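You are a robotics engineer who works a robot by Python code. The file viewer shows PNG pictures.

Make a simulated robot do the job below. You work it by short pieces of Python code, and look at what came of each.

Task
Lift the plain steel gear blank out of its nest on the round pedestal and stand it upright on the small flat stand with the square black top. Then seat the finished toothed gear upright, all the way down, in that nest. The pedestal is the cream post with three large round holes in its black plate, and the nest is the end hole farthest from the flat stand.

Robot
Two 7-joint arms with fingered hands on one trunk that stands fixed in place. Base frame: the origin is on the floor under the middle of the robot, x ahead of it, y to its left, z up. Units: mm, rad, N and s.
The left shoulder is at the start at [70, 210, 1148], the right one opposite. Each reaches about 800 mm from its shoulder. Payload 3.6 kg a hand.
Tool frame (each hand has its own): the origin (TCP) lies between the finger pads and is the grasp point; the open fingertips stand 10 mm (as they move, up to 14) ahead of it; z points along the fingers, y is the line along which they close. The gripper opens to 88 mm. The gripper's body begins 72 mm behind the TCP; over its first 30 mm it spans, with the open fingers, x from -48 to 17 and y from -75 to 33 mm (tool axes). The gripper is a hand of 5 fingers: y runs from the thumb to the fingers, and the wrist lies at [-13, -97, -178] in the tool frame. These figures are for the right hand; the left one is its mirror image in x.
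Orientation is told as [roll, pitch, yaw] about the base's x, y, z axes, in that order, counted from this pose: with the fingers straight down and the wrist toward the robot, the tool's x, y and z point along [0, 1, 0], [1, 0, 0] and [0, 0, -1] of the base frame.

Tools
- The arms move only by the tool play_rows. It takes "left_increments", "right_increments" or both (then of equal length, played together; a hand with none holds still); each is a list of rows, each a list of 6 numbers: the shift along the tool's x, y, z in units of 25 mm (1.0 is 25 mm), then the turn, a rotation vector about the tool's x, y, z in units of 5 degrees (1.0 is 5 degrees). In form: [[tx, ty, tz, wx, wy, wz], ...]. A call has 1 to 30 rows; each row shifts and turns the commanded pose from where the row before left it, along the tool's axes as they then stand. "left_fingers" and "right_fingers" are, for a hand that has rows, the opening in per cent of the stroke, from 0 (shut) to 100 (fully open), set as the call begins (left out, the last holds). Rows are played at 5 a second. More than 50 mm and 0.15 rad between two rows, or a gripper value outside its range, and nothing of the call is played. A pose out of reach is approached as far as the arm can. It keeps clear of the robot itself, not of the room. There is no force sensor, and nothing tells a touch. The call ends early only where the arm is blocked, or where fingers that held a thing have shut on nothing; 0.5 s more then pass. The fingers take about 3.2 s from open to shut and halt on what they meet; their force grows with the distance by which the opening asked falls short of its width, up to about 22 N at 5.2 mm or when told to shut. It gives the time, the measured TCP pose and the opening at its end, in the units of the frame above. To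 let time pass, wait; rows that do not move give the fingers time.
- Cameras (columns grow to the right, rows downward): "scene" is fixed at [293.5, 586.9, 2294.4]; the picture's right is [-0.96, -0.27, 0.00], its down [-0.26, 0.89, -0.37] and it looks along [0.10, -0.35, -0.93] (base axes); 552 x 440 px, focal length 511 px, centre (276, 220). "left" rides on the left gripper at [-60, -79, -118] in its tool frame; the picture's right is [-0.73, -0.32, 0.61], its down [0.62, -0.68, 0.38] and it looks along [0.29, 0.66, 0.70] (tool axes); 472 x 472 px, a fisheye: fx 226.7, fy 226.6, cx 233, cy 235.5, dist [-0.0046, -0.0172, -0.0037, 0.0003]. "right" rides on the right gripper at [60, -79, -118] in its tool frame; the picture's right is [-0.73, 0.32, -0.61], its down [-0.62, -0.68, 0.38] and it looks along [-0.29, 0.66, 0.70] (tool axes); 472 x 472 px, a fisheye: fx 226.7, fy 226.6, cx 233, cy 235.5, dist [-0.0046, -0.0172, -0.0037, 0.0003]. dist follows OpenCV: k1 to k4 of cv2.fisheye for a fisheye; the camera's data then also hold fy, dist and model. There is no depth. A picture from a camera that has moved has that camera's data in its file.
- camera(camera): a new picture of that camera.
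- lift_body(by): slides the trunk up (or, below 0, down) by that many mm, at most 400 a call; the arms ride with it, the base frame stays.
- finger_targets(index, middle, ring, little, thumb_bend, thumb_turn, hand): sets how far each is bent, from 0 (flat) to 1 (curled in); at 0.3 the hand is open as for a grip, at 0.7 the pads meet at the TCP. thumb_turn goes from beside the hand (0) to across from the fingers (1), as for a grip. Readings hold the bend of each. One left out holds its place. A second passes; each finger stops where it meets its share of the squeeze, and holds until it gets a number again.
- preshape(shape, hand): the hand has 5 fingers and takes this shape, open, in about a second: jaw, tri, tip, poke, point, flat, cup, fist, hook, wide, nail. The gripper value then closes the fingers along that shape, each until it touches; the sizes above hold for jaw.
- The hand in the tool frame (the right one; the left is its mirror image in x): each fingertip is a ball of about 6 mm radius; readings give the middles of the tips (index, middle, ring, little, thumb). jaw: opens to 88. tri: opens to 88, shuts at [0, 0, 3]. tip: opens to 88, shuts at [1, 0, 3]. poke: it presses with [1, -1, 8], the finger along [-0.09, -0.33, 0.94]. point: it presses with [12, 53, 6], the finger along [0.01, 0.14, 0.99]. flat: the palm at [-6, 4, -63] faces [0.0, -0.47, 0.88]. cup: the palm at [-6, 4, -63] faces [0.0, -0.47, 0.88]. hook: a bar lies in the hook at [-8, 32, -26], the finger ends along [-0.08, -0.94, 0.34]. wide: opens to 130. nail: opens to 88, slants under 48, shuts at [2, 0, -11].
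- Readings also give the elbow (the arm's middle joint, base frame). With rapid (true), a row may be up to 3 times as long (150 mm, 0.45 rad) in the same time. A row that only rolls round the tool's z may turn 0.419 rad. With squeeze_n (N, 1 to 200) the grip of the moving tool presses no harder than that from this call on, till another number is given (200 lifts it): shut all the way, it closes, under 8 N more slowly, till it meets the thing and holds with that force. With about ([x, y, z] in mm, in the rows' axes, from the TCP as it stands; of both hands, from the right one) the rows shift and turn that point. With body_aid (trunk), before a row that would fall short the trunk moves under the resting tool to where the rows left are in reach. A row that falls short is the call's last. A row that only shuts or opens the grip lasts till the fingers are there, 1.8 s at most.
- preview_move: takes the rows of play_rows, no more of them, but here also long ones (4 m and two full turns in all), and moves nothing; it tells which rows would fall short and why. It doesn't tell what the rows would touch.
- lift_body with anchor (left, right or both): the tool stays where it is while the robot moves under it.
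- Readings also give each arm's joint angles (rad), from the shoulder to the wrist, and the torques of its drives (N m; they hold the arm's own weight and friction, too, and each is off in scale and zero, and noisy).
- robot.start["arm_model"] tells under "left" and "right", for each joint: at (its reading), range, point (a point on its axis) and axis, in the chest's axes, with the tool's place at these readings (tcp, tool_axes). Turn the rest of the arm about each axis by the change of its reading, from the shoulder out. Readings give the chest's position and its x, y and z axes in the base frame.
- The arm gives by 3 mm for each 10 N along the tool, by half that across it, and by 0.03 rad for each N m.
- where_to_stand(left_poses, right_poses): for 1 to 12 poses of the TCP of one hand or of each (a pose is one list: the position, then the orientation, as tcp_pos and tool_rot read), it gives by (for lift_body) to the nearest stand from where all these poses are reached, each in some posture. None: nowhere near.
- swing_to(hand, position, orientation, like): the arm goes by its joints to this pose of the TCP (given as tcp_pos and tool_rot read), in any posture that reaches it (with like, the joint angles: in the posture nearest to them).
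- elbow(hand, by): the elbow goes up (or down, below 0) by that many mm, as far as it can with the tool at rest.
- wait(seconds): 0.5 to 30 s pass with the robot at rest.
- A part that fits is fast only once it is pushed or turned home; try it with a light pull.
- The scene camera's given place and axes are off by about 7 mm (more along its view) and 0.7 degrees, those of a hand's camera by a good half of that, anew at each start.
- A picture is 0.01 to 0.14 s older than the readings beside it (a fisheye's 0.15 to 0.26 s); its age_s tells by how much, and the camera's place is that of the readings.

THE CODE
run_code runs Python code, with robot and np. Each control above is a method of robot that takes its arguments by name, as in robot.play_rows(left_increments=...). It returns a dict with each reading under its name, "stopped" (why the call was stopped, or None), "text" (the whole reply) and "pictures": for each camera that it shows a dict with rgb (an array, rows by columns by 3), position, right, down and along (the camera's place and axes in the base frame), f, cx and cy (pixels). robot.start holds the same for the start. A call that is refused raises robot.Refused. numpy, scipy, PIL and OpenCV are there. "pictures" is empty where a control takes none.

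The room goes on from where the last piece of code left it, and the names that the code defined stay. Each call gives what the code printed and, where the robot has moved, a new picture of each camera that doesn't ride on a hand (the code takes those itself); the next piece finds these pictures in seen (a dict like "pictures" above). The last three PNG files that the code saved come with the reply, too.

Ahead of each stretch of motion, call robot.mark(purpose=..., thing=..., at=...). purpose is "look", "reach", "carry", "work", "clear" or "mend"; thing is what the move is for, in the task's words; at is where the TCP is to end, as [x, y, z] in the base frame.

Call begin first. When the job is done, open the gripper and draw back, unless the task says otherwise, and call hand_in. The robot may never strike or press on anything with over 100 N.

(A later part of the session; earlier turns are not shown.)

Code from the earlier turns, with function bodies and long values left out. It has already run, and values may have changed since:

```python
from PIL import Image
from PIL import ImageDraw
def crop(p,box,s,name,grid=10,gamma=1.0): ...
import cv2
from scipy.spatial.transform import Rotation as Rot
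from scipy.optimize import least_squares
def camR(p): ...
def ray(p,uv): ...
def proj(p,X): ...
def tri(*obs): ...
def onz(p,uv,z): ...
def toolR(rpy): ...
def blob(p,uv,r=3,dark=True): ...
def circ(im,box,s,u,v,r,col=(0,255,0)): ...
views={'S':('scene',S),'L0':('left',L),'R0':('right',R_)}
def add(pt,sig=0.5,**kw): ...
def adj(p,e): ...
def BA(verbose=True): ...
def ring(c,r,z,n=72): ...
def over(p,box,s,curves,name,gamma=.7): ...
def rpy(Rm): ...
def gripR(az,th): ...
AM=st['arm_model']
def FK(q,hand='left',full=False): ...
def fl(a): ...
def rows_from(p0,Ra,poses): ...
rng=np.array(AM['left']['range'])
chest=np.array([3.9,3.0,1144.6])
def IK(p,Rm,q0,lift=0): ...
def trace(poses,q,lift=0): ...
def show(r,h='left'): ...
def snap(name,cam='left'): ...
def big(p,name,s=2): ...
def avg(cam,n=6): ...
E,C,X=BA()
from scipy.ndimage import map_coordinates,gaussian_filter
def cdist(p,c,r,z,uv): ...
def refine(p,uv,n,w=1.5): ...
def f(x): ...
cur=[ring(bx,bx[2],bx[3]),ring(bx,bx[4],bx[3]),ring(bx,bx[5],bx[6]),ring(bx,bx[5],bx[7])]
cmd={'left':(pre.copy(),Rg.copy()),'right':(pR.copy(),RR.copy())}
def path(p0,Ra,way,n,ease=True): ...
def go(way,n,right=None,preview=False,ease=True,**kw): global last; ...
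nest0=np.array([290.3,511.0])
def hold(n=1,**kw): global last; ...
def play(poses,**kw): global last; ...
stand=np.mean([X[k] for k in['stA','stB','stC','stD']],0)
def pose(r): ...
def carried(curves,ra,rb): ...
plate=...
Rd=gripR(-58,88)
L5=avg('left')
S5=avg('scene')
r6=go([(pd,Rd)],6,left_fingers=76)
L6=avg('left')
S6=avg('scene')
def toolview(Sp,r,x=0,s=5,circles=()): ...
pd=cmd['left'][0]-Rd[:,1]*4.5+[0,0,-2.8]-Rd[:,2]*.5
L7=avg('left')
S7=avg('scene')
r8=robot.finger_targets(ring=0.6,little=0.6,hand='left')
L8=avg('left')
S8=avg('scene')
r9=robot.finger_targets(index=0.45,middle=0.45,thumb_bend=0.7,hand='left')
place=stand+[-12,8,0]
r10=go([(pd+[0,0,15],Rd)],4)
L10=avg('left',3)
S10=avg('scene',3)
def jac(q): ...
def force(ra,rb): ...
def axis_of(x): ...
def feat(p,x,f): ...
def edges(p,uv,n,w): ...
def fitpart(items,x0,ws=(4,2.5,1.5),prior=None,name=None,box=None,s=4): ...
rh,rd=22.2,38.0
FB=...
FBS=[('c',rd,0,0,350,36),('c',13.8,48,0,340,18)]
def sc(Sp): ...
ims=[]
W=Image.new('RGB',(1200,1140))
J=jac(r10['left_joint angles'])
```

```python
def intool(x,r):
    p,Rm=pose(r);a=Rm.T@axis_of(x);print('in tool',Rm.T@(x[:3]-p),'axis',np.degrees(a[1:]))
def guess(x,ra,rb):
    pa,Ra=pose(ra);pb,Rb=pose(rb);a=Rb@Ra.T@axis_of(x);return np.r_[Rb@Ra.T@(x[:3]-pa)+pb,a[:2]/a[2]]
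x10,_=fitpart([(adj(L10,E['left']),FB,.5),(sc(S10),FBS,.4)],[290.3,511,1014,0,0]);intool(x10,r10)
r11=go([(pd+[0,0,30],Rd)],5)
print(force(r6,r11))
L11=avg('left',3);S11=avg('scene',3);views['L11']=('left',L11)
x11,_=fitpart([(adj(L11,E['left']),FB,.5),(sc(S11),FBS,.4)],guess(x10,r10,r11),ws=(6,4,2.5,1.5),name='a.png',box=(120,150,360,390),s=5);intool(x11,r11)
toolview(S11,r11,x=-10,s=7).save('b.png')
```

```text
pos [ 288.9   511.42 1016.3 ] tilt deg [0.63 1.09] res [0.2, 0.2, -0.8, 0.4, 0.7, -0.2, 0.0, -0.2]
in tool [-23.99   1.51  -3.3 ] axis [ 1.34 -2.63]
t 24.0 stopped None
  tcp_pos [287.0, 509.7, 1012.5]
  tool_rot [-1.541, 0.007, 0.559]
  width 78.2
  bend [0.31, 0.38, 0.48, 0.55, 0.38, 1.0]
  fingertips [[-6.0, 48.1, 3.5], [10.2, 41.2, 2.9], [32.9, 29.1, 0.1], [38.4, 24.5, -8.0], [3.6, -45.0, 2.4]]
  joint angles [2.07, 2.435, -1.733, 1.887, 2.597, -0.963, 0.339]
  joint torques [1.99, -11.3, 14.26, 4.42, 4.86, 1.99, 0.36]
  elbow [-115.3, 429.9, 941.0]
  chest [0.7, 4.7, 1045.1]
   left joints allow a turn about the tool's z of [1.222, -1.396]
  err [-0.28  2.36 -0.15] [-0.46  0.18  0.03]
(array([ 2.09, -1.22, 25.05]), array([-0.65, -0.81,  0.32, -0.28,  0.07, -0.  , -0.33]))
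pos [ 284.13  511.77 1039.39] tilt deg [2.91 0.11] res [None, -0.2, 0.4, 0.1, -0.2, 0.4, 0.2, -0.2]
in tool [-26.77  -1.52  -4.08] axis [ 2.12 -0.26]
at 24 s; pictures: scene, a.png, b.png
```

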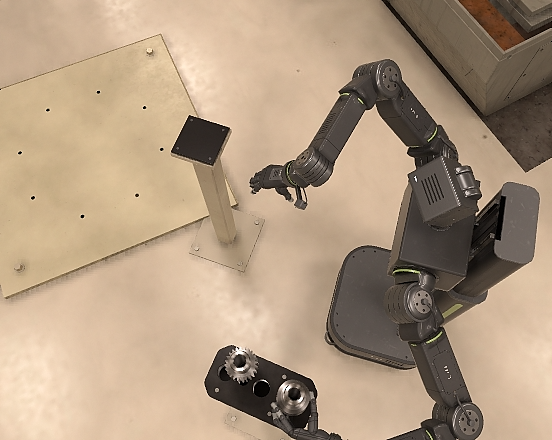

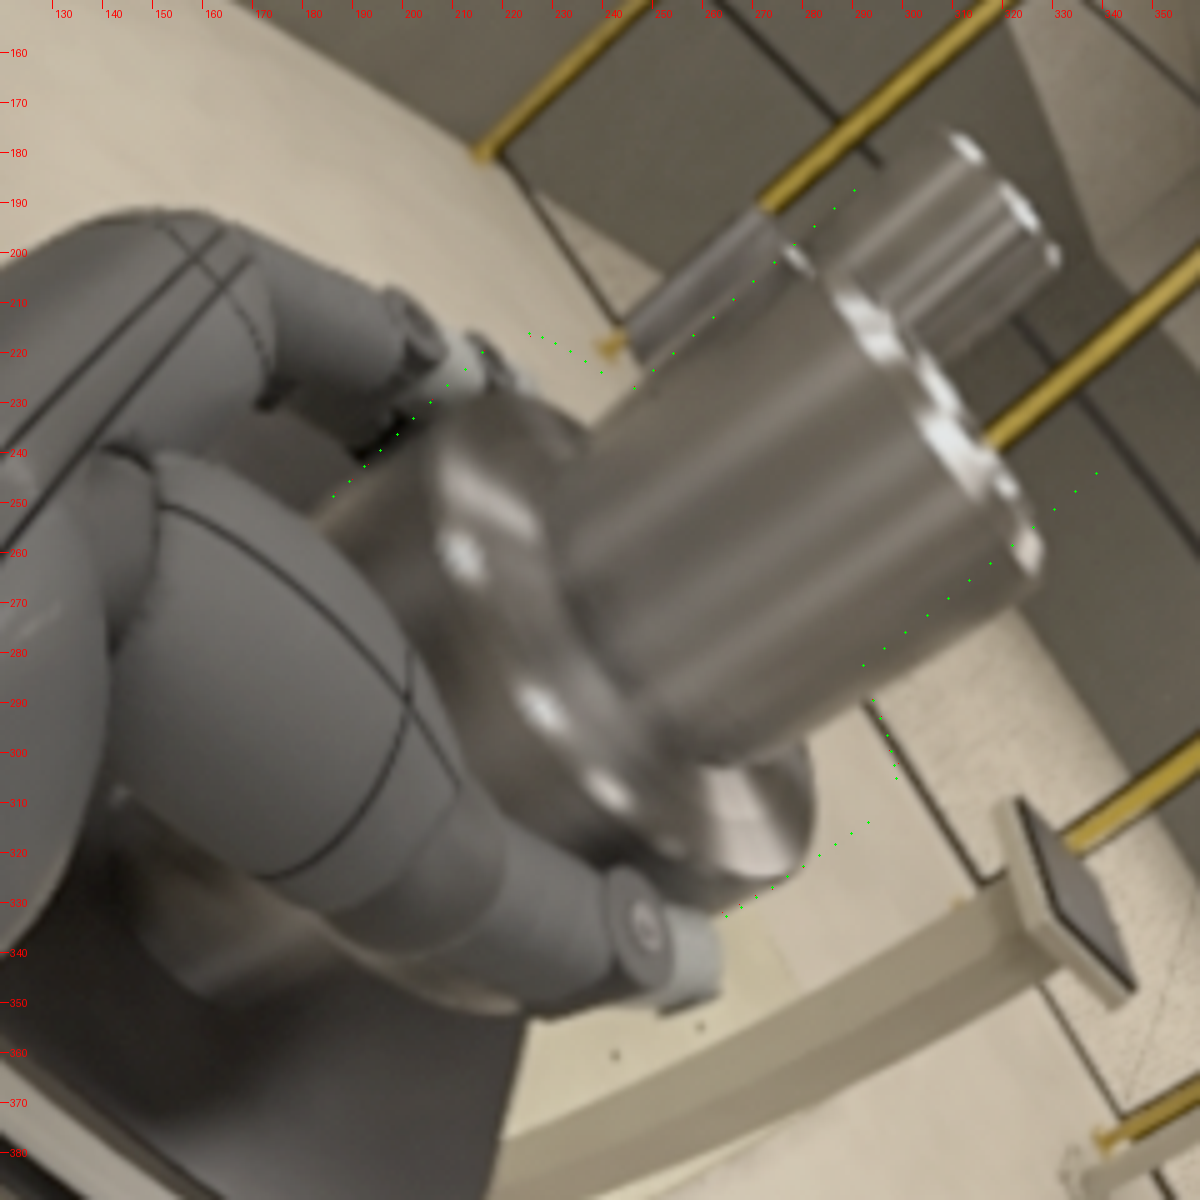

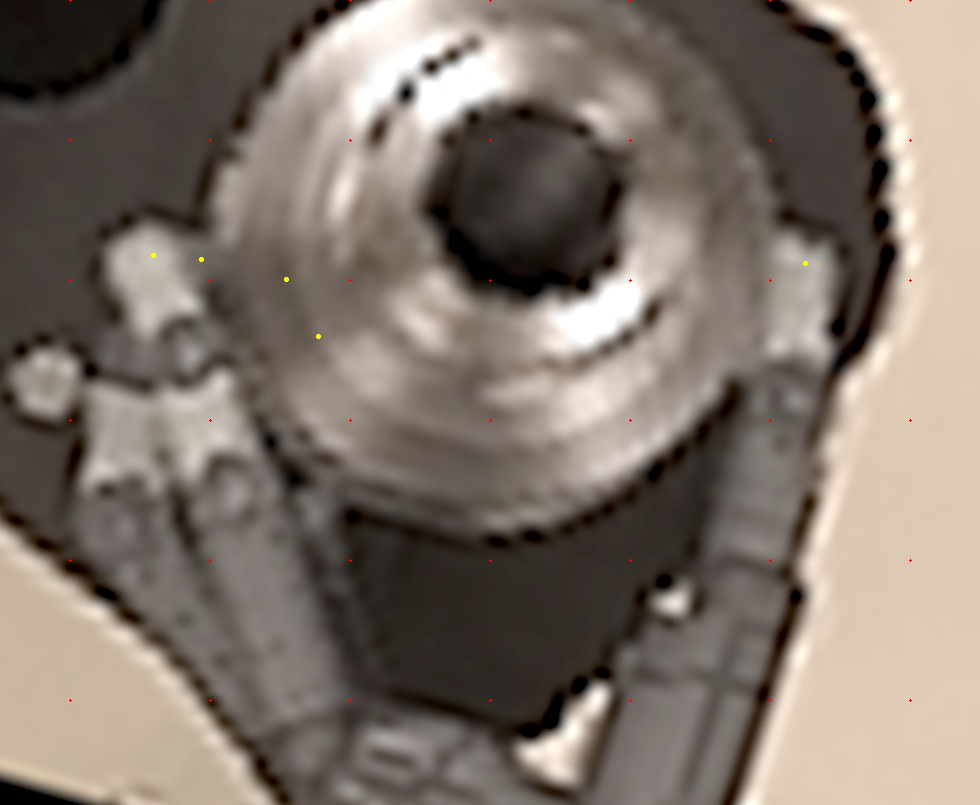

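```python
L11=avg('left',4);S11=avg('scene',4);views['L11']=('left',L11)
FB2=[('s',rh,8,44,1,12),('s',rh,8,44,-1,12),('s',rd,-10,-2,1,5),('s',rd,-20,-2,-1,10),('c',rd,0.5,95,125,6),('c',rd,0.5,-125,-95,6),('c',rh-.5,48.5,100,260,12)]
x11,_=fitpart([(adj(L11,E['left']),FB2,.5),(sc(S11),FBS,.4)],[290.3,503,1024,0,-.06],ws=(6,4,2.5,1.5),name='a.png',box=(120,150,360,390),s=5);intool(x11,r11)
toolview(S11,r11,x=-10,s=7).save('b.png')
```

```text
pos [ 290.06  504.84 1026.  ] tilt deg [-0.5  -4.98] res [-0.1, 0.5, 0.1, 0.3, 0.1, -0.1, 0.5, -0.1, -0.1]
in tool [-13.67  -0.08   5.34] axis [-3.45  2.24]
at 24 s; pictures: a.png, b.png
```

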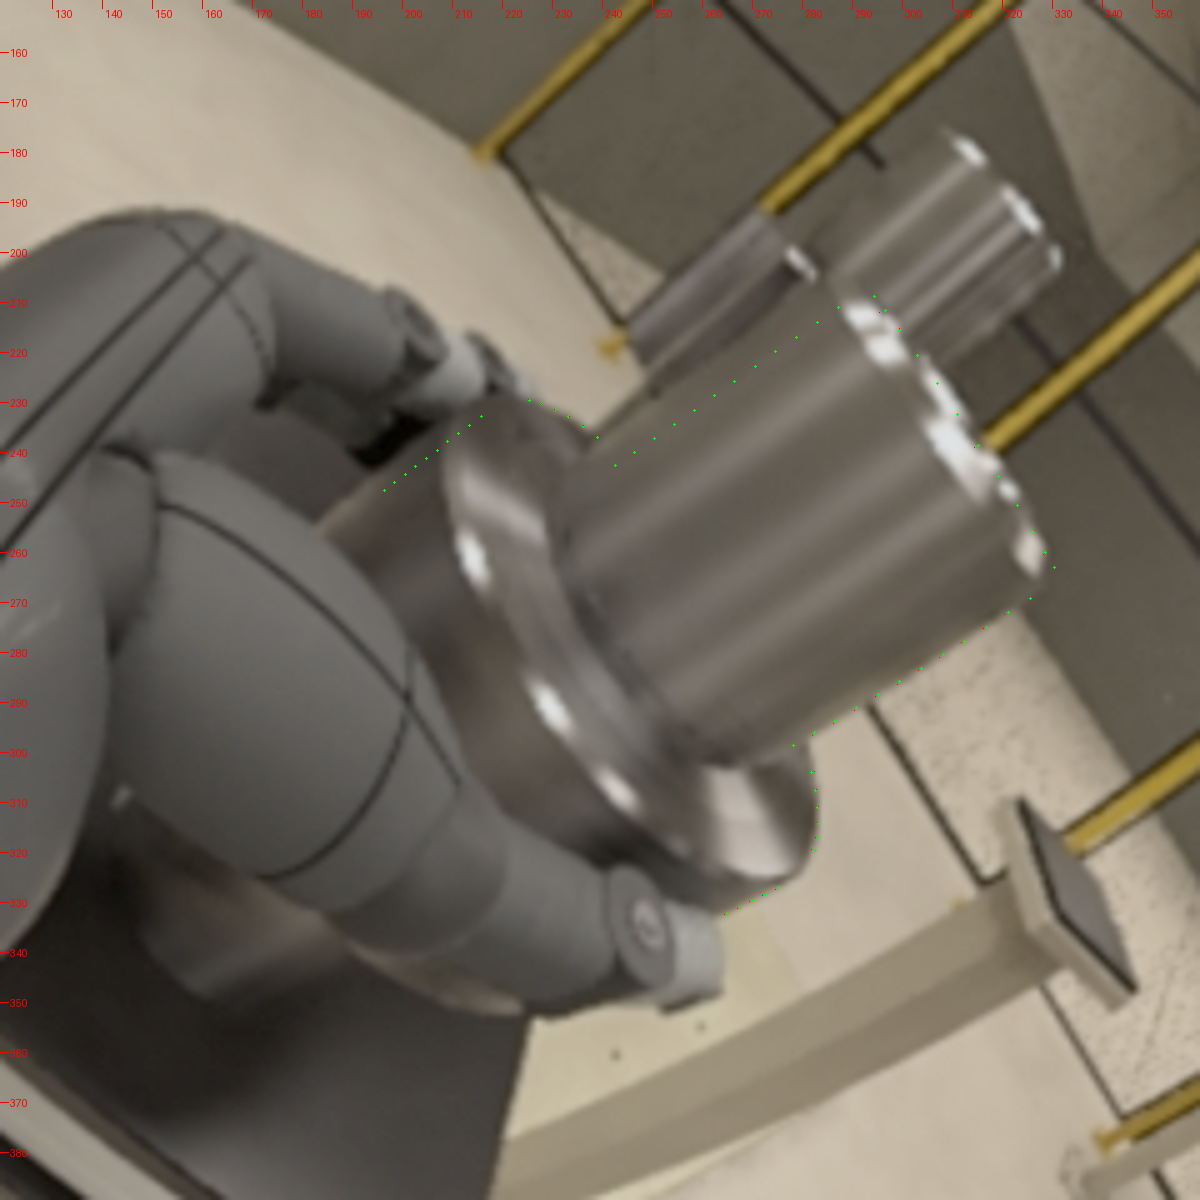

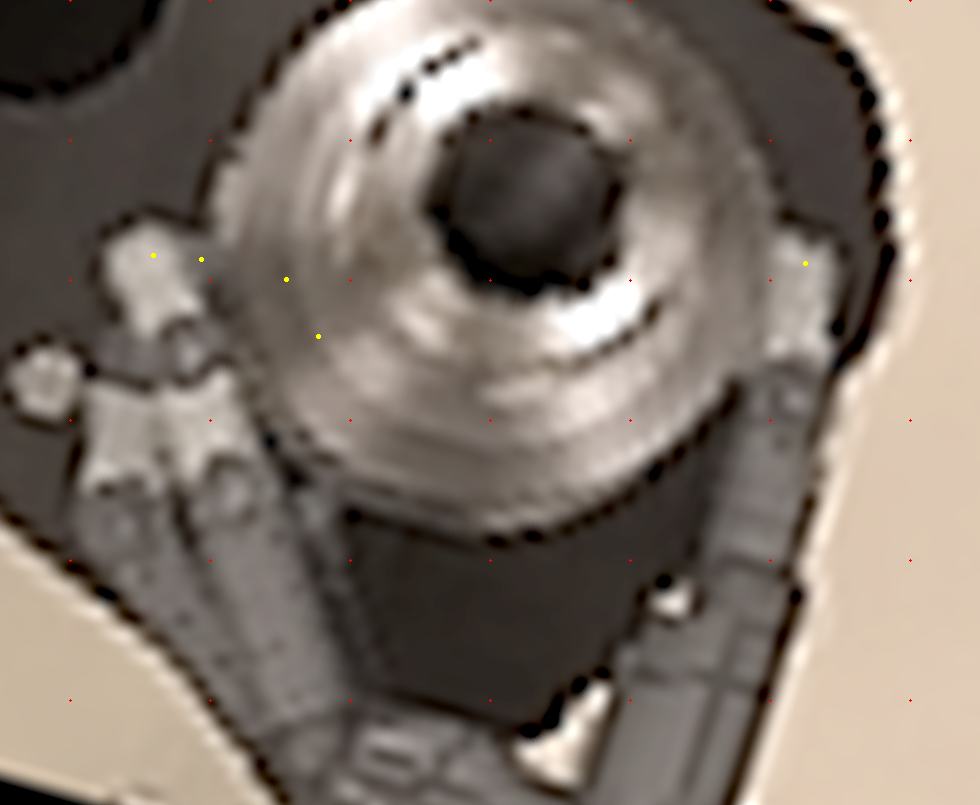

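```python
def upR(az,pit,rol):
    az,pit,rol=np.radians([az,pit,rol]);h=np.array([np.cos(az),np.sin(az),0]);up=np.array([0,0,1.])
    z=np.cos(pit)*h-np.sin(pit)*up;x=np.cos(pit)*up+np.sin(pit)*h;y=np.cross(z,x)
    y2=y*np.cos(rol)-x*np.sin(rol);return np.array([np.cross(y2,z),y2,z]).T
plate=np.array(plate);print(plate.round())
def plate_d(Pw):
    d2=np.array([-cv2.pointPolygonTest(plate[:,:2].astype(np.float32),(float(p[0]),float(p[1])),True) for p in Pw])
    dz=np.maximum(Pw[:,2]-933.7,875-Pw[:,2])
    return np.where((d2>0)&(dz>0),np.hypot(d2,dz),np.maximum(d2,dz))
def cyl_d(Pw,c,r,z0,z1):
    d2=np.hypot(*(Pw[:,:2]-c[:2]).T)-r;dz=np.maximum(Pw[:,2]-z1,z0-Pw[:,2])
    return np.where((d2>0)&(dz>0),np.hypot(d2,dz),np.maximum(d2,dz))
def part_d(Pw,c,ztop,r): return np.minimum(cyl_d(Pw,c,22.3,ztop-174,ztop),cyl_d(Pw,c,r,ztop-92,ztop-47))
HB={'cam':(-64,-87,-127,26),'brk':(-35,-80,-135,14),'flange':(13,-65,-135,42),'wrist':(13,-97,-178,55),'palm1':(-5,-5,-78,14),'palm2':(35,-5,-80,13),'palm3':(-3,-30,-95,16),'palm4':(33,-30,-98,15),'ik':(-12,22,-67,8),'lk':(40,22,-72,8),'tm':(0,-30,-50,12)}
HW={'t':(0,-71,-13,7),'ti':(0,-56,-22,8),'i':(-5,71,-12,7),'r':(23,71,-15,7),'l':(37,65,-31,7),'ip':(-9,52,-40,8)}
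HM={'t':(0,-38,3,7),'ti':(0,-41,-14,8),'i':(-6,38,3,7),'m':(8,38,3,7),'r':(23,56,-3,7),'l':(36,55,-20,7),'ip':(-9,38,-30,8)}
def clear(p,Rm,fing,blank=True,gear=True):
    H={**HB,**fing};A=np.array(list(H.values()),float);Pw=A[:,:3]@Rm.T+p;nm=list(H);out=[]
    for n,d in (('plate',plate_d(Pw)),)+((('blank',part_d(Pw,nest0,1062,38.5)),) if blank else ())+((('gear',part_d(Pw,X['gtop'],1107.5,42)),) if gear else ()):
        d=d-A[:,3];out.append(f'{n}:{nm[d.argmin()]} {d.min():.0f}')
    out.append('cam-plate %.0f'%(plate_d(Pw[:1])[0]-26))
    return ' '.join(out)
lift=-101
qn=np.array(r8['left_joint angles'])
for az in [-5,5,15,25]:
    Ru=upR(az,5,6);pu=np.r_[nest0,955]+Ru[:,2]*17
    for back in [0,70]:
        q=qn.copy();q[6]-=np.pi;q,e=IK(pu-Ru[:,2]*back,Ru,q,lift);print(az,back,q,round(e,1),clear(pu-Ru[:,2]*back,Ru,HM),(FK(q,full=True)[2][[3,5]]+chest+[0,0,lift]).round().tolist())
for az in [0,20,40,55,70]:
    Ru=upR(az,5,6);pu=np.r_[X['gtop'][:2],1001]+Ru[:,2]*15
    q=qn.copy();q[6]-=np.pi;q,e=IK(pu,Ru,q,lift);print('gear',az,q,round(e,1),clear(pu,Ru,HM,False),(FK(q,full=True)[2][[3,5]]+chest+[0,0,lift]).round().tolist())
```

```text
[[258. 444. 934.]
 [235. 467. 934.]
 [233. 484. 934.]
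 [242. 558. 934.]
 [269. 580. 934.]
 [492. 555. 934.]
 [515. 527. 934.]
 [506. 442. 934.]
 [478. 419. 934.]]
-5 0 [ 2.19  2.36 -1.83  1.8   2.55 -1.34 -2.86] 0.0 plate:ip 2 blank:tm -1 gear:r 89 cam-plate 54 [[-86.0, 447.0, 923.0], [141.0, 619.0, 991.0]]
-5 70 [ 1.92  2.48 -1.71  1.82  2.73 -1.41 -3.  ] 3.7 plate:i 9 blank:t 18 gear:m 149 cam-plate 115 [[-138.0, 422.0, 964.0], [72.0, 622.0, 999.0]]
5 0 [ 2.23  2.47 -1.81  1.93  2.42 -1.19 -2.73] 0.0 plate:ip 2 blank:tm -1 gear:r 80 cam-plate 56 [[-99.0, 425.0, 903.0], [124.0, 592.0, 991.0]]
5 70 [ 1.84  2.57 -1.7   1.95  2.75 -1.21 -3.  ] 8.7 plate:i 9 blank:t 18 gear:r 142 cam-plate 120 [[-160.0, 403.0, 976.0], [62.0, 593.0, 1000.0]]
15 0 [ 2.14  2.54 -1.8   2.07  2.37 -0.96 -2.68] 0.0 plate:ip 2 blank:tm -1 gear:r 72 cam-plate 61 [[-123.0, 409.0, 911.0], [113.0, 562.0, 991.0]]
15 70 [ 1.73  2.57 -1.7   2.05  2.79 -0.96 -3.  ] 35.2 plate:i 9 blank:t 18 gear:r 132 cam-plate 126 [[-166.0, 403.0, 1002.0], [75.0, 570.0, 1007.0]]
25 0 [ 1.9   2.57 -1.79  2.19  2.48 -0.63 -2.75] 0.1 plate:ip 2 blank:tm -1 gear:r 64 cam-plate 66 [[-155.0, 403.0, 961.0], [107.0, 530.0, 991.0]]
25 70 [ 1.62  2.57 -1.7   2.2   2.83 -0.64 -3.  ] 55.2 plate:i 9 blank:t 18 gear:r 121 cam-plate 125 [[-169.0, 403.0, 1028.0], [92.0, 533.0, 1008.0]]
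gear 0 [ 2.49  2.1  -2.1   1.87  2.32 -0.97 -2.55] 0.0 plate:cam -3 gear:tm -3 cam-plate -3 [[4.0, 490.0, 930.0], [266.0, 563.0, 1038.0]]
gear 20 [ 2.09  2.12 -1.89  2.14  2.01 -0.46 -2.17] 0.0 plate:cam -3 gear:tm -3 cam-plate -3 [[-41.0, 488.0, 970.0], [243.0, 503.0, 1038.0]]
gear 40 [ 1.76  2.06 -1.72  2.35  0.48 -0.4  -0.55] 0.0 plate:cam -3 gear:tm -3 cam-plate -3 [[-44.0, 496.0, 1018.0], [243.0, 438.0, 1038.0]]
gear 55 [ 0.14  2.37 -0.7   2.45  2.79  0.93 -2.14] 0.0 plate:cam 1 gear:tm -3 cam-plate 1 [[64.0, 438.0, 1253.0], [257.0, 392.0, 1038.0]]
gear 70 [ 0.19  2.1  -0.49  2.47  0.09 -1.23  0.52] 0.0 plate:cam 27 gear:tm -3 cam-plate 27 [[70.0, 483.0, 1190.0], [282.0, 350.0, 1038.0]]
at 24 s; pictures: none, as the robot has not moved
```

```python
def marg(q): return float(np.min(np.r_[q-rng[:,0],rng[:,1]-q]))
qs=qn.copy();qs[6]-=np.pi
for lf in [-330,-260,-190,-100,0,100]:
    out=[]
    for az in [-15,-5,5,15]:
        Ru=upR(az,5,6);pu=np.r_[nest0,955]+Ru[:,2]*17;mm=[]
        for back in [0,30,75]:
            q,e=IK(pu-Ru[:,2]*back,Ru,qs,lf);mm.append(round(marg(q),2) if e<1 else -round(e))
        out.append((az,mm))
    print(lf,out)
    out=[]
    for az in [0,20,40,60,75]:
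        Ru=upR(az,0,8);pu=np.r_[X['gtop'][:2],1001]+Ru[:,2]*15
        q,e=IK(pu,Ru,qs,lf);out.append((az,round(marg(q),2) if e<1 else -round(e),round(q[5],2)))
    print('    gear',out)
```

```text
-330 [(-15, [-22, -35, -58]), (-5, [0.03, 0.0, -18]), (5, [0.16, 0.12, 0.06]), (15, [0.27, 0.24, 0.17])]
    gear [(0, 0.32, np.float64(-1.09)), (20, 0.54, np.float64(-0.88)), (40, 0.43, np.float64(-0.87)), (60, -71, np.float64(0.3)), (75, -126, np.float64(0.59))]
-260 [(-15, [-14, -29, -53]), (-5, [0.06, 0.01, -11]), (5, [0.18, 0.14, 0.07]), (15, [0.29, 0.23, 0.13])]
    gear [(0, 0.4, np.float64(-1.02)), (20, 0.48, np.float64(-0.72)), (40, 0.28, np.float64(-0.78)), (60, -49, np.float64(0.57)), (75, -103, np.float64(0.84))]
-190 [(-15, [-7, -22, -47]), (-5, [0.07, 0.03, -5]), (5, [0.2, 0.15, 0.05]), (15, [0.15, 0.08, 0.0])]
    gear [(0, 0.44, np.float64(-0.97)), (20, 0.39, np.float64(-0.57)), (40, 0.18, np.float64(0.39)), (60, -24, np.float64(0.82)), (75, -79, np.float64(1.05))]
-100 [(-15, [-12, -25, -48]), (-5, [0.07, 0.03, -6]), (5, [0.1, 0.03, -12]), (15, [0.03, -3, -39])]
    gear [(0, 0.35, np.float64(-0.97)), (20, 0.36, np.float64(-0.44)), (40, 0.15, np.float64(0.65)), (60, 0.0, np.float64(1.15)), (75, -45, np.float64(1.41))]
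0 [(-15, [-36, -48, -68]), (-5, [-4, -14, -32]), (5, [0.0, -12, -37]), (15, [-8, -26, -57])]
    gear [(0, 0.14, np.float64(-1.03)), (20, 0.24, np.float64(-0.47)), (40, 0.24, np.float64(0.85)), (60, -17, np.float64(-0.75)), (75, -54, np.float64(-0.97))]
100 [(-15, [-71, -81, -99]), (-5, [-46, -56, -74]), (5, [-43, -54, -73]), (15, [-47, -61, -84])]
    gear [(0, -7, np.float64(-1.22)), (20, 0.0, np.float64(-0.59)), (40, 0.44, np.float64(0.92)), (60, 0.19, np.float64(1.22)), (75, 0.01, np.float64(1.35))]
at 24 s; pictures: none, as the robot has not moved
```

```python
WR=np.array([13,-97,-178.]);A7=np.array([0,.603,.797]);A7/=np.linalg.norm(A7)
def flip(pa,Ra,pb,Rb,n,sign=1,lead=1.0):
    phs=sign*np.radians(np.arange(120,240));ph=phs[np.argmin([Rot.from_matrix(Rb.T@Ra@Rot.from_rotvec(A7*f).as_matrix()).magnitude() for f in phs])]
    corr=Rot.from_matrix(Rb@(Ra@Rot.from_rotvec(A7*ph).as_matrix()).T).as_rotvec()
    k=np.arange(n)+.5;v=np.minimum(1,np.minimum(k,n-k)/3);t=np.cumsum(v)/v.sum()
    wa,wb=pa+Ra@WR,pb+Rb@WR;out=[]
    for s in t:
        Rm=Rot.from_rotvec(corr*s).as_matrix()@Ra@Rot.from_rotvec(A7*ph*s).as_matrix()
        u=1-(1-s)**lead;out.append((wa+(wb-wa)*u-Rm@WR,Rm))
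    print(np.degrees(ph),np.degrees(corr),wa,wb);return out
Ru=upR(8,5,6);pu=np.r_[nest0,955]+Ru[:,2]*17
pA=np.r_[nest0,1010]-Rd[:,2]*58;RA=gripR(-60,86)
pB=pu-np.array([np.cos(np.radians(8)),np.sin(np.radians(8)),0])*68+[0,0,115]
fp=flip(pA,RA,pB,Ru,26,lead=1.6)
q=np.array(r11['left_joint angles'])
for p,Rm in [(pd,Rd),(pA,RA)]+fp[1::2]:
    q,e=IK(p,Rm,q,lift);print(p.round(),q,round(e,1),round(marg(q),2),clear(p,Rm,{**HW,**{k+'2':v for k,v in HM.items()}}))
rows=rows_from(*cmd['left'],[(pd,Rd),(pA,RA)]+fp)
print(np.radians(5*np.linalg.norm(np.array(rows)[:,3:],axis=1).max()))
print(robot.preview_move(left_increments=rows)['text'])
print(proj(C['S'],C['R0']['position']))
```

```text
180.0 [ 1.35  4.26 -6.37] [  86.34  666.22 1011.47] [  52.89  573.68 1107.01]
[287. 507. 983.] [ 2.19  2.48 -1.82  1.86  2.5  -1.01  0.33] 0.0 0.09 plate:lk 4 blank:i2 -12 gear:i2 75 cam-plate 125
[ 260.  560. 1012.] [ 2.17  2.36 -1.68  1.61  2.54 -1.24  0.33] 0.0 0.18 plate:l2 46 blank:i2 20 gear:i2 122 cam-plate 177
[ 257.  555. 1013.] [ 2.16  2.37 -1.67  1.64  2.54 -1.24  0.25] 0.0 0.18 plate:l2 50 blank:i2 14 gear:i2 120 cam-plate 177
[ 251.  541. 1016.] [ 2.15  2.4  -1.63  1.7   2.53 -1.23  0.05] 0.0 0.17 plate:l2 63 blank:m2 2 gear:i 115 cam-plate 180
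[ 246.  529. 1017.] [ 2.14  2.42 -1.59  1.75  2.52 -1.23 -0.18] 0.0 0.15 plate:t2 62 blank:i2 -2 gear:i 107 cam-plate 182
[ 241.  519. 1019.] [ 2.13  2.44 -1.56  1.81  2.52 -1.23 -0.4 ] 0.0 0.13 plate:t2 59 blank:i2 -8 gear:i 104 cam-plate 182
[ 238.  513. 1021.] [ 2.13  2.45 -1.52  1.85  2.51 -1.24 -0.63] 0.0 0.12 plate:t2 57 blank:m2 -8 gear:i 105 cam-plate 180
[ 236.  509. 1024.] [ 2.12  2.46 -1.49  1.89  2.51 -1.24 -0.86] 0.0 0.1 plate:t2 58 blank:m2 -4 gear:r2 106 cam-plate 176
[ 235.  506. 1029.] [ 2.13  2.47 -1.46  1.92  2.51 -1.25 -1.1 ] 0.0 0.09 plate:t2 61 blank:m2 3 gear:r2 108 cam-plate 171
[ 235.  505. 1034.] [ 2.13  2.48 -1.43  1.95  2.51 -1.26 -1.34] 0.0 0.09 plate:t2 69 blank:m2 11 gear:r2 113 cam-plate 166
[ 236.  505. 1041.] [ 2.13  2.48 -1.41  1.98  2.51 -1.27 -1.58] 0.0 0.08 plate:t2 80 blank:m2 18 gear:r2 118 cam-plate 161
[ 237.  504. 1049.] [ 2.12  2.49 -1.39  2.    2.51 -1.28 -1.83] 0.0 0.08 plate:t2 94 blank:m2 24 gear:r2 124 cam-plate 156
[ 238.  504. 1058.] [ 2.12  2.49 -1.37  2.01  2.52 -1.28 -2.08] 0.0 0.08 plate:t2 110 blank:m2 30 gear:m2 128 cam-plate 151
[ 239.  504. 1066.] [ 2.13  2.49 -1.37  2.02  2.52 -1.3  -2.32] 0.0 0.08 plate:i2 118 blank:t2 33 gear:m2 129 cam-plate 148
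[ 240.  504. 1069.] [ 2.13  2.49 -1.36  2.02  2.52 -1.3  -2.41] 0.0 0.08 plate:i2 118 blank:i2 32 gear:m2 129 cam-plate 147
0.1366811511173381
every row is in reach
left fingertips at the last pose, as now bent (base frame): [[248.0, 459.0, 1058.0], [249.0, 465.0, 1074.0], [247.0, 474.0, 1099.0], [237.0, 478.0, 1103.0], [236.0, 549.0, 1076.0]]
[[296.42 183.09]]
at 24 s; pictures: scene
```

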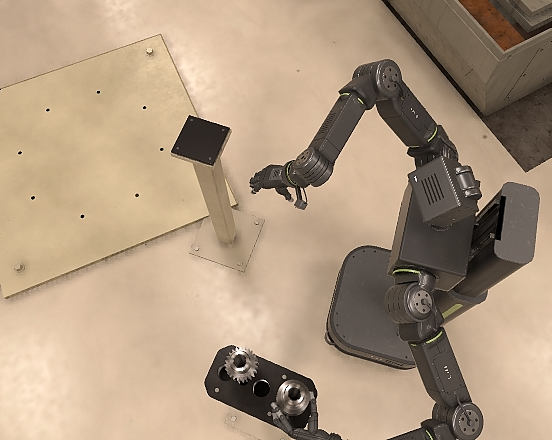

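```python
pA=np.r_[nest0,1085]-Rd[:,2]*55
pB=pu-np.array([np.cos(np.radians(8)),np.sin(np.radians(8)),0])*66+[0,0,140]
fp=flip(pA,RA,pB,Ru,25,lead=1.2)
q=np.array(r11['left_joint angles'])
for p,Rm in [(pd,Rd),(pA,RA)]+fp[0::2]:
    q,e=IK(p,Rm,q,lift);print(p.round(),q,round(e,1),round(marg(q),2),clear(p,Rm,{**HW,**{k+'2':v for k,v in HM.items()}}))
rows=rows_from(*cmd['left'],[(pd,Rd),(pA,RA)]+fp)
print(np.radians(5*np.linalg.norm(np.array(rows)[:,3:],axis=1).max()))
print(robot.preview_move(left_increments=rows)['text'])
for dz in [0,50,100,138]: print(clear(pB-[0,0,dz],Ru,{**HW,**{k+'2':v for k,v in HM.items()}}))
```

```text
180.0 [ 1.35  4.26 -6.37] [  87.93  663.68 1086.37] [  54.87  573.96 1132.01]
[287. 507. 983.] [ 2.19  2.48 -1.82  1.86  2.5  -1.01  0.33] 0.0 0.09 plate:lk 4 blank:i2 -12 gear:i2 75 cam-plate 125
[ 261.  558. 1087.] [ 2.12  2.28 -1.49  1.62  2.52 -1.25  0.52] 0.0 0.17 plate:l2 115 blank:m2 38 gear:r2 121 cam-plate 236
[ 261.  556. 1086.] [ 2.12  2.28 -1.48  1.63  2.52 -1.25  0.5 ] 0.0 0.17 plate:l2 116 blank:m2 37 gear:r2 121 cam-plate 235
[ 257.  548. 1083.] [ 2.11  2.29 -1.47  1.66  2.52 -1.25  0.32] 0.0 0.17 plate:l2 122 blank:m2 30 gear:r2 118 cam-plate 233
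[ 251.  536. 1077.] [ 2.1   2.31 -1.45  1.7   2.52 -1.25  0.06] 0.0 0.17 plate:t2 122 blank:m2 21 gear:r2 114 cam-plate 227
[ 247.  528. 1071.] [ 2.1   2.33 -1.43  1.74  2.52 -1.25 -0.19] 0.0 0.17 plate:t2 110 blank:m2 17 gear:r2 112 cam-plate 220
[ 244.  522. 1067.] [ 2.09  2.35 -1.41  1.78  2.52 -1.25 -0.45] 0.0 0.16 plate:t2 101 blank:m2 18 gear:r2 111 cam-plate 211
[ 242.  518. 1064.] [ 2.09  2.37 -1.39  1.82  2.52 -1.25 -0.71] 0.0 0.16 plate:t 94 blank:m2 19 gear:r2 112 cam-plate 201
[ 241.  516. 1063.] [ 2.09  2.38 -1.38  1.86  2.52 -1.26 -0.97] 0.0 0.16 plate:t 92 blank:m2 20 gear:r2 114 cam-plate 191
[ 240.  514. 1064.] [ 2.09  2.4  -1.36  1.89  2.52 -1.26 -1.23] 0.0 0.15 plate:t 94 blank:m2 23 gear:r2 118 cam-plate 181
[ 240.  513. 1068.] [ 2.09  2.41 -1.34  1.92  2.53 -1.27 -1.5 ] 0.0 0.15 plate:t 102 blank:i2 26 gear:r2 122 cam-plate 173
[ 241.  511. 1074.] [ 2.09  2.42 -1.32  1.95  2.53 -1.27 -1.76] 0.0 0.14 plate:t 117 blank:i2 30 gear:m2 125 cam-plate 167
[ 241.  508. 1082.] [ 2.09  2.43 -1.31  1.97  2.53 -1.28 -2.02] 0.0 0.13 plate:t2 134 blank:i2 33 gear:m2 128 cam-plate 162
[ 242.  505. 1090.] [ 2.1   2.43 -1.3   1.99  2.53 -1.29 -2.26] 0.0 0.12 plate:i2 142 blank:i2 36 gear:i2 130 cam-plate 160
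[ 242.  504. 1094.] [ 2.1   2.44 -1.3   2.    2.53 -1.3  -2.35] 0.0 0.12 plate:i2 143 blank:i2 36 gear:i2 130 cam-plate 160
0.14289391144043811
every row is in reach
left fingertips at the last pose, as now bent (base frame): [[250.0, 459.0, 1083.0], [251.0, 465.0, 1099.0], [249.0, 474.0, 1123.0], [239.0, 479.0, 1128.0], [238.0, 549.0, 1101.0]]
plate:i2 143 blank:i2 36 gear:i2 130 cam-plate 160
plate:i2 93 blank:i2 21 gear:m2 127 cam-plate 133
plate:i2 43 blank:t2 14 gear:m2 128 cam-plate 119
plate:i2 5 blank:t2 16 gear:r2 137 cam-plate 118
at 24 s; pictures: scene
```

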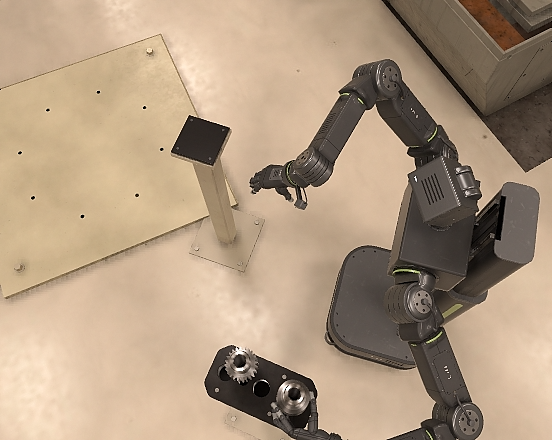

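```python
robot.mark(purpose='mend',thing='plain steel gear blank',at=fl(pu))
r=go([(pd+[0,0,6],Rd)],6);print(force(r6,r))
r12=hold(1,left_fingers=84);print(force(r6,r12),r12['left_shape'])
L12=avg('left',3);S12=avg('scene',3)
x12,_=fitpart([(adj(L12,E['left']),FB,.5),(sc(S12),FBS,.4)],[289.6,511.3,1015,0,0],name='a.png',box=(120,150,360,390),s=4)
toolview(S12,r12,x=-10,s=6).save('b.png')
```

```text
t 25.9 stopped None
  tcp_pos [286.1, 511.3, 996.0]
  tool_rot [-1.542, -0.012, 0.561]
  width 75.4
  bend [0.31, 0.37, 0.5, 0.56, 0.4, 0.97]
  fingertips [[-6.0, 48.1, 3.5], [8.3, 41.7, 2.9], [28.4, 28.4, 0.1], [33.6, 22.7, -8.9], [-3.4, -42.7, 3.0]]
  joint angles [2.108, 2.449, -1.789, 1.862, 2.595, -0.974, 0.278]
  joint torques [-3.74, -6.81, 3.64, 4.53, 0.18, -1.33, -0.12]
  elbow [-114.9, 427.4, 928.6]
  chest [0.2, 3.1, 1046.3]
   left joints allow a turn about the tool's z of [1.047, -1.571]
  err [-1.18  3.96  7.35] [ 0.07 -0.77  0.14]
(array([-0.72, -7.48, -3.62]), array([-0.11, -0.16, -0.15, -0.15,  0.01, -0.04,  0.13]))
t 27.6 stopped None
  tcp_pos [287.7, 508.1, 988.8]
  tool_rot [-1.539, -0.002, 0.558]
  width 109.0
  bend [0.22, 0.23, 0.21, 0.15, 0.0, 1.0]
  fingertips [[-5.0, 61.2, -4.7], [8.7, 61.0, -2.4], [22.5, 60.9, -6.3], [35.7, 57.5, -23.2], [0.1, -60.4, -5.0]]
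  joint angles [2.112, 2.456, -1.81, 1.869, 2.59, -0.97, 0.271]
  joint torques [-3.7, -6.43, 5.93, 1.79, 0.53, 0.16, -0.09]
  elbow [-117.6, 426.9, 924.7]
  chest [0.5, 1.5, 1044.7]
   left joints allow a turn about the tool's z of [1.047, -1.571]
(array([-1.05,  0.23, -0.23]), array([-0.77, -0.58,  0.08, -0.2 ,  0.04, -0.03, -0.02])) wide
pos [ 290.07  511.78 1014.63] tilt deg [-0.77 -0.35] res [-1.2, None, -0.2, 0.8, -0.2, 0.1, -0.0, -0.1]
at 28 s; pictures: scene, a.png, b.png
```

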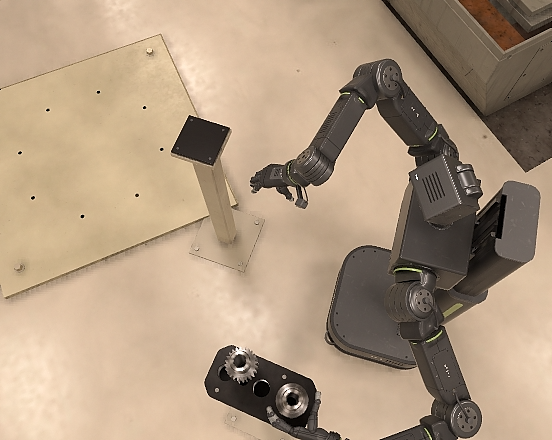

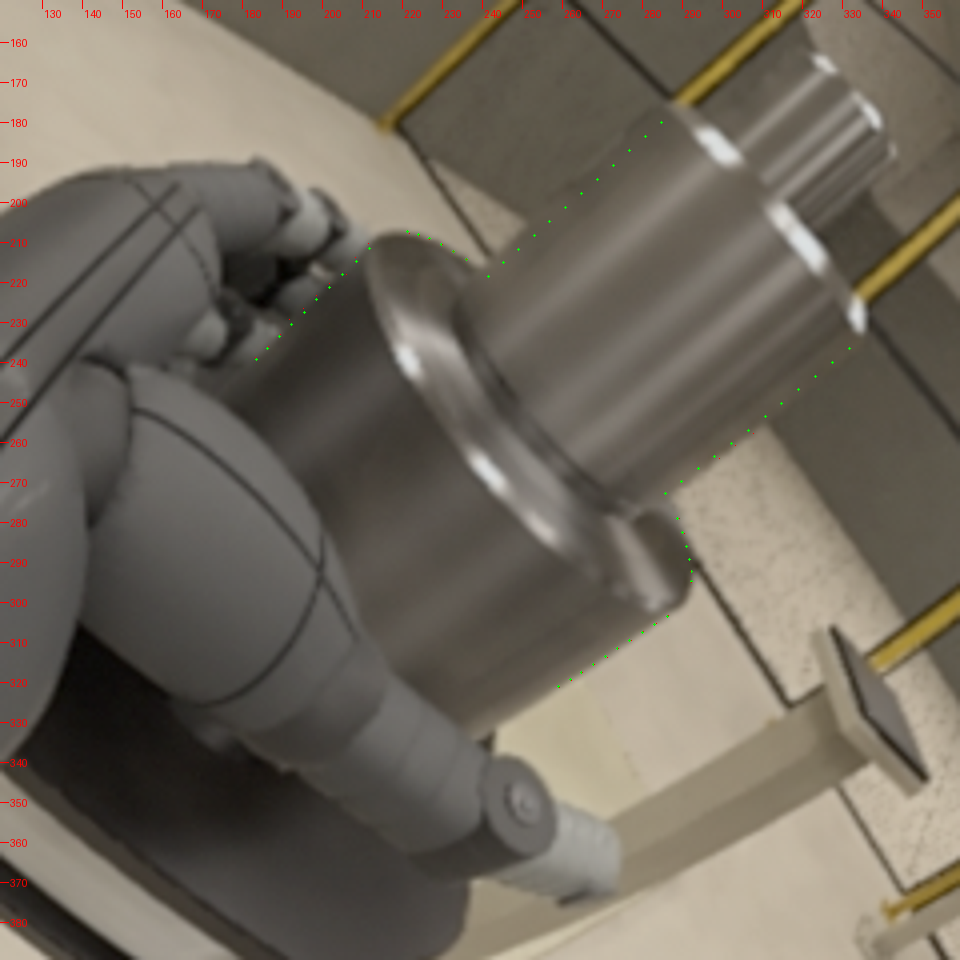

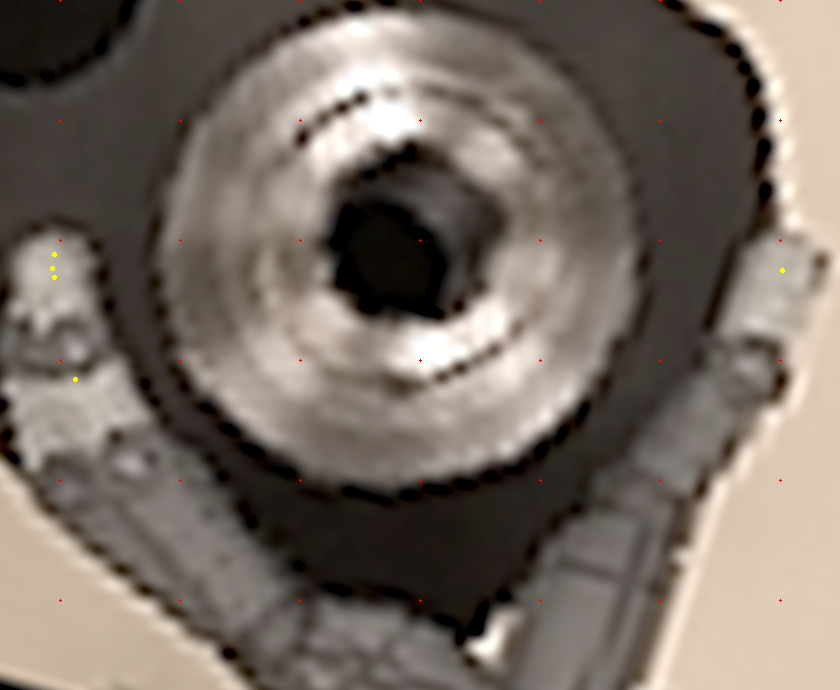

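```python
p0=cmd['left'][0];bk=-Rd[:,2]
ps=[(p0+bk*8+[0,0,1]+Rd[:,1]*1,Rd),(p0+bk*26+[0,0,10]+Rd[:,1]*3,Rd),(p0+bk*43+[0,0,36]+Rd[:,1]*4,gripR(-58.7,87.3)),(p0+bk*52+[0,0,70]+Rd[:,1]*4,gripR(-59.4,86.6)),(pA,RA)]
r=play(ps+fp)
if not r['stopped']:
    r13=robot.lift_body(by=-132);show(r13);last=r13
    cmd['left']=(cmd['left'][0]-[0,0,132],cmd['left'][1])
    L13=avg('left');S13=avg('scene');views['L13']=('left',L13)
    over(adj(L13,E['left']),(0,0,472,472),2,cur+[plate],'a.png')
    print(np.array(r13['left_tcp_pos'])-cmd['left'][0])
```

```text
t 34.0 stopped None
  tcp_pos [241.1, 506.2, 1093.8]
  tool_rot [1.484, 0.098, -1.44]
  width 109.0
  bend [0.23, 0.23, 0.21, 0.15, 0.0, 1.0]
  fingertips [[-5.0, 60.3, -4.0], [8.7, 61.0, -2.4], [22.5, 60.9, -6.3], [35.7, 57.5, -23.2], [0.1, -60.4, -5.0]]
  joint angles [2.22, 2.412, -1.314, 1.995, 2.457, -1.349, -2.279]
  joint torques [-4.54, -6.78, 4.43, 0.86, 0.51, 0.67, -0.03]
  elbow [-100.8, 434.6, 928.0]
  chest [0.3, 1.5, 1045.1]
   left joints allow a turn about the tool's z of [1.222, -0.698]
  err [-0.61  2.03  0.28] [-0.35 -0.1   0.01]
t 36.0 stopped None
  tcp_pos [242.5, 504.0, 962.6]
  tool_rot [1.482, 0.099, -1.44]
  width 109.0
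  bend [0.23, 0.23, 0.21, 0.15, 0.0, 1.0]
  fingertips [[-5.0, 60.3, -4.0], [8.7, 61.0, -2.4], [22.5, 60.9, -6.3], [35.7, 57.5, -23.2], [0.1, -60.4, -5.0]]
  joint angles [2.21, 2.409, -1.307, 1.995, 2.464, -1.346, -2.278]
  joint torques [-4.56, -7.22, 4.41, 0.89, 0.46, 0.67, -0.02]
  elbow [-102.1, 434.8, 796.2]
  chest [0.3, 2.4, 913.5]
[ 0.79 -0.17  1.08]
at 36 s; pictures: scene, a.png
```

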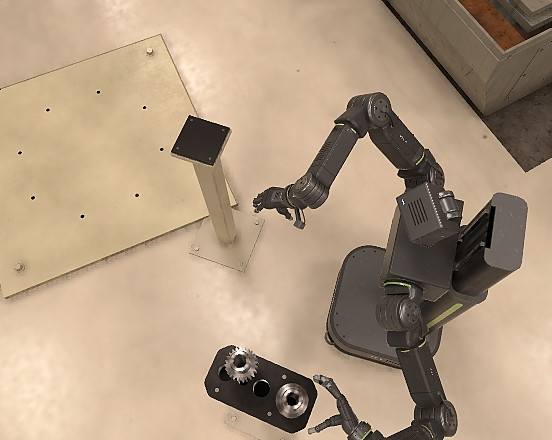

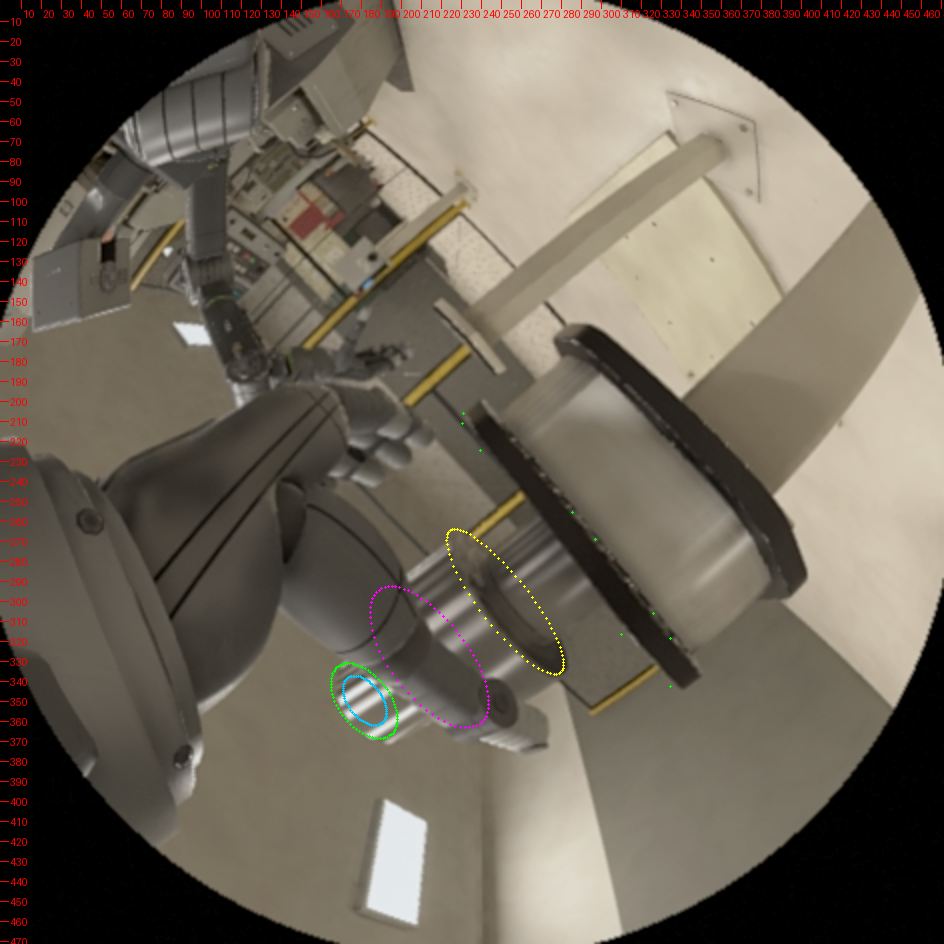

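```python
def sideview(p,c,z0,z1,half=90,s=6,curves=(),gamma=.7):
    v=np.r_[c[:2],0]-p['position']*[1,1,0];v/=np.linalg.norm(v);e=np.array([v[1],-v[0],0])
    aa,zz=np.meshgrid(np.arange(-half,half,1/s),np.arange(z1,z0,-1/s))
    Xw=np.r_[c[:2],0]+aa.ravel()[:,None]*e+zz.ravel()[:,None]*[0,0,1]
    uv=proj(p,Xw).astype(np.float32).reshape(*aa.shape,2)
    a=cv2.remap(p['rgb'],uv[...,0],uv[...,1],cv2.INTER_CUBIC);im=Image.fromarray((255*(a/255.)**gamma).astype(np.uint8));d=ImageDraw.Draw(im)
    for z in range(int(z0//10+1)*10,int(z1),10): d.line([0,(z1-z)*s,10,(z1-z)*s],fill=(255,0,0));d.text((12,(z1-z)*s-5),str(z),fill=(255,0,0))
    for a_ in range(-half+10,half,10): d.line([(a_+half)*s,0,(a_+half)*s,8],fill=(255,0,0));d.text(((a_+half)*s,9),str(a_),fill=(255,0,0))
    cols=[(0,255,0),(0,200,255),(255,0,255),(255,255,0)]
    for i,cv in enumerate(curves):
        o=p['position'];dd=np.array(cv)-o;Q=o+dd*(((np.r_[c[:2],0]-o)@v)/(dd@v))[:,None]
        for q in Q:
            U=((q-np.r_[c[:2],0])@e+half)*s;V=(z1-q[2])*s;d.ellipse([U-1,V-1,U+1,V+1],fill=cols[i%4])
    return im
def poly(Pp,n=8):
    Pp=np.array(Pp);return np.concatenate([np.linspace(a,b,n,endpoint=False) for a,b in zip(Pp,np.roll(Pp,-1,0))])
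C13=adj(L13,E['left']);print(C13['position'])
stc=np.array([X[k] for k in['stA','stB','stC','stD']])
sideview(C13,nest0,860,1030,half=120,s=5,curves=[ring(nest0,38,971),ring(nest0,22.2,950),poly(plate)]).save('a.png')
sideview(C13,stand,820,960,half=130,s=4,curves=[poly(stc)]).save('b.png')
crop(S13,(270,360,390,440),9,'c.png',gamma=.7)
```

```text
[111.41 574.25 917.74]
at 36 s; pictures: a.png, b.png, c.png
```

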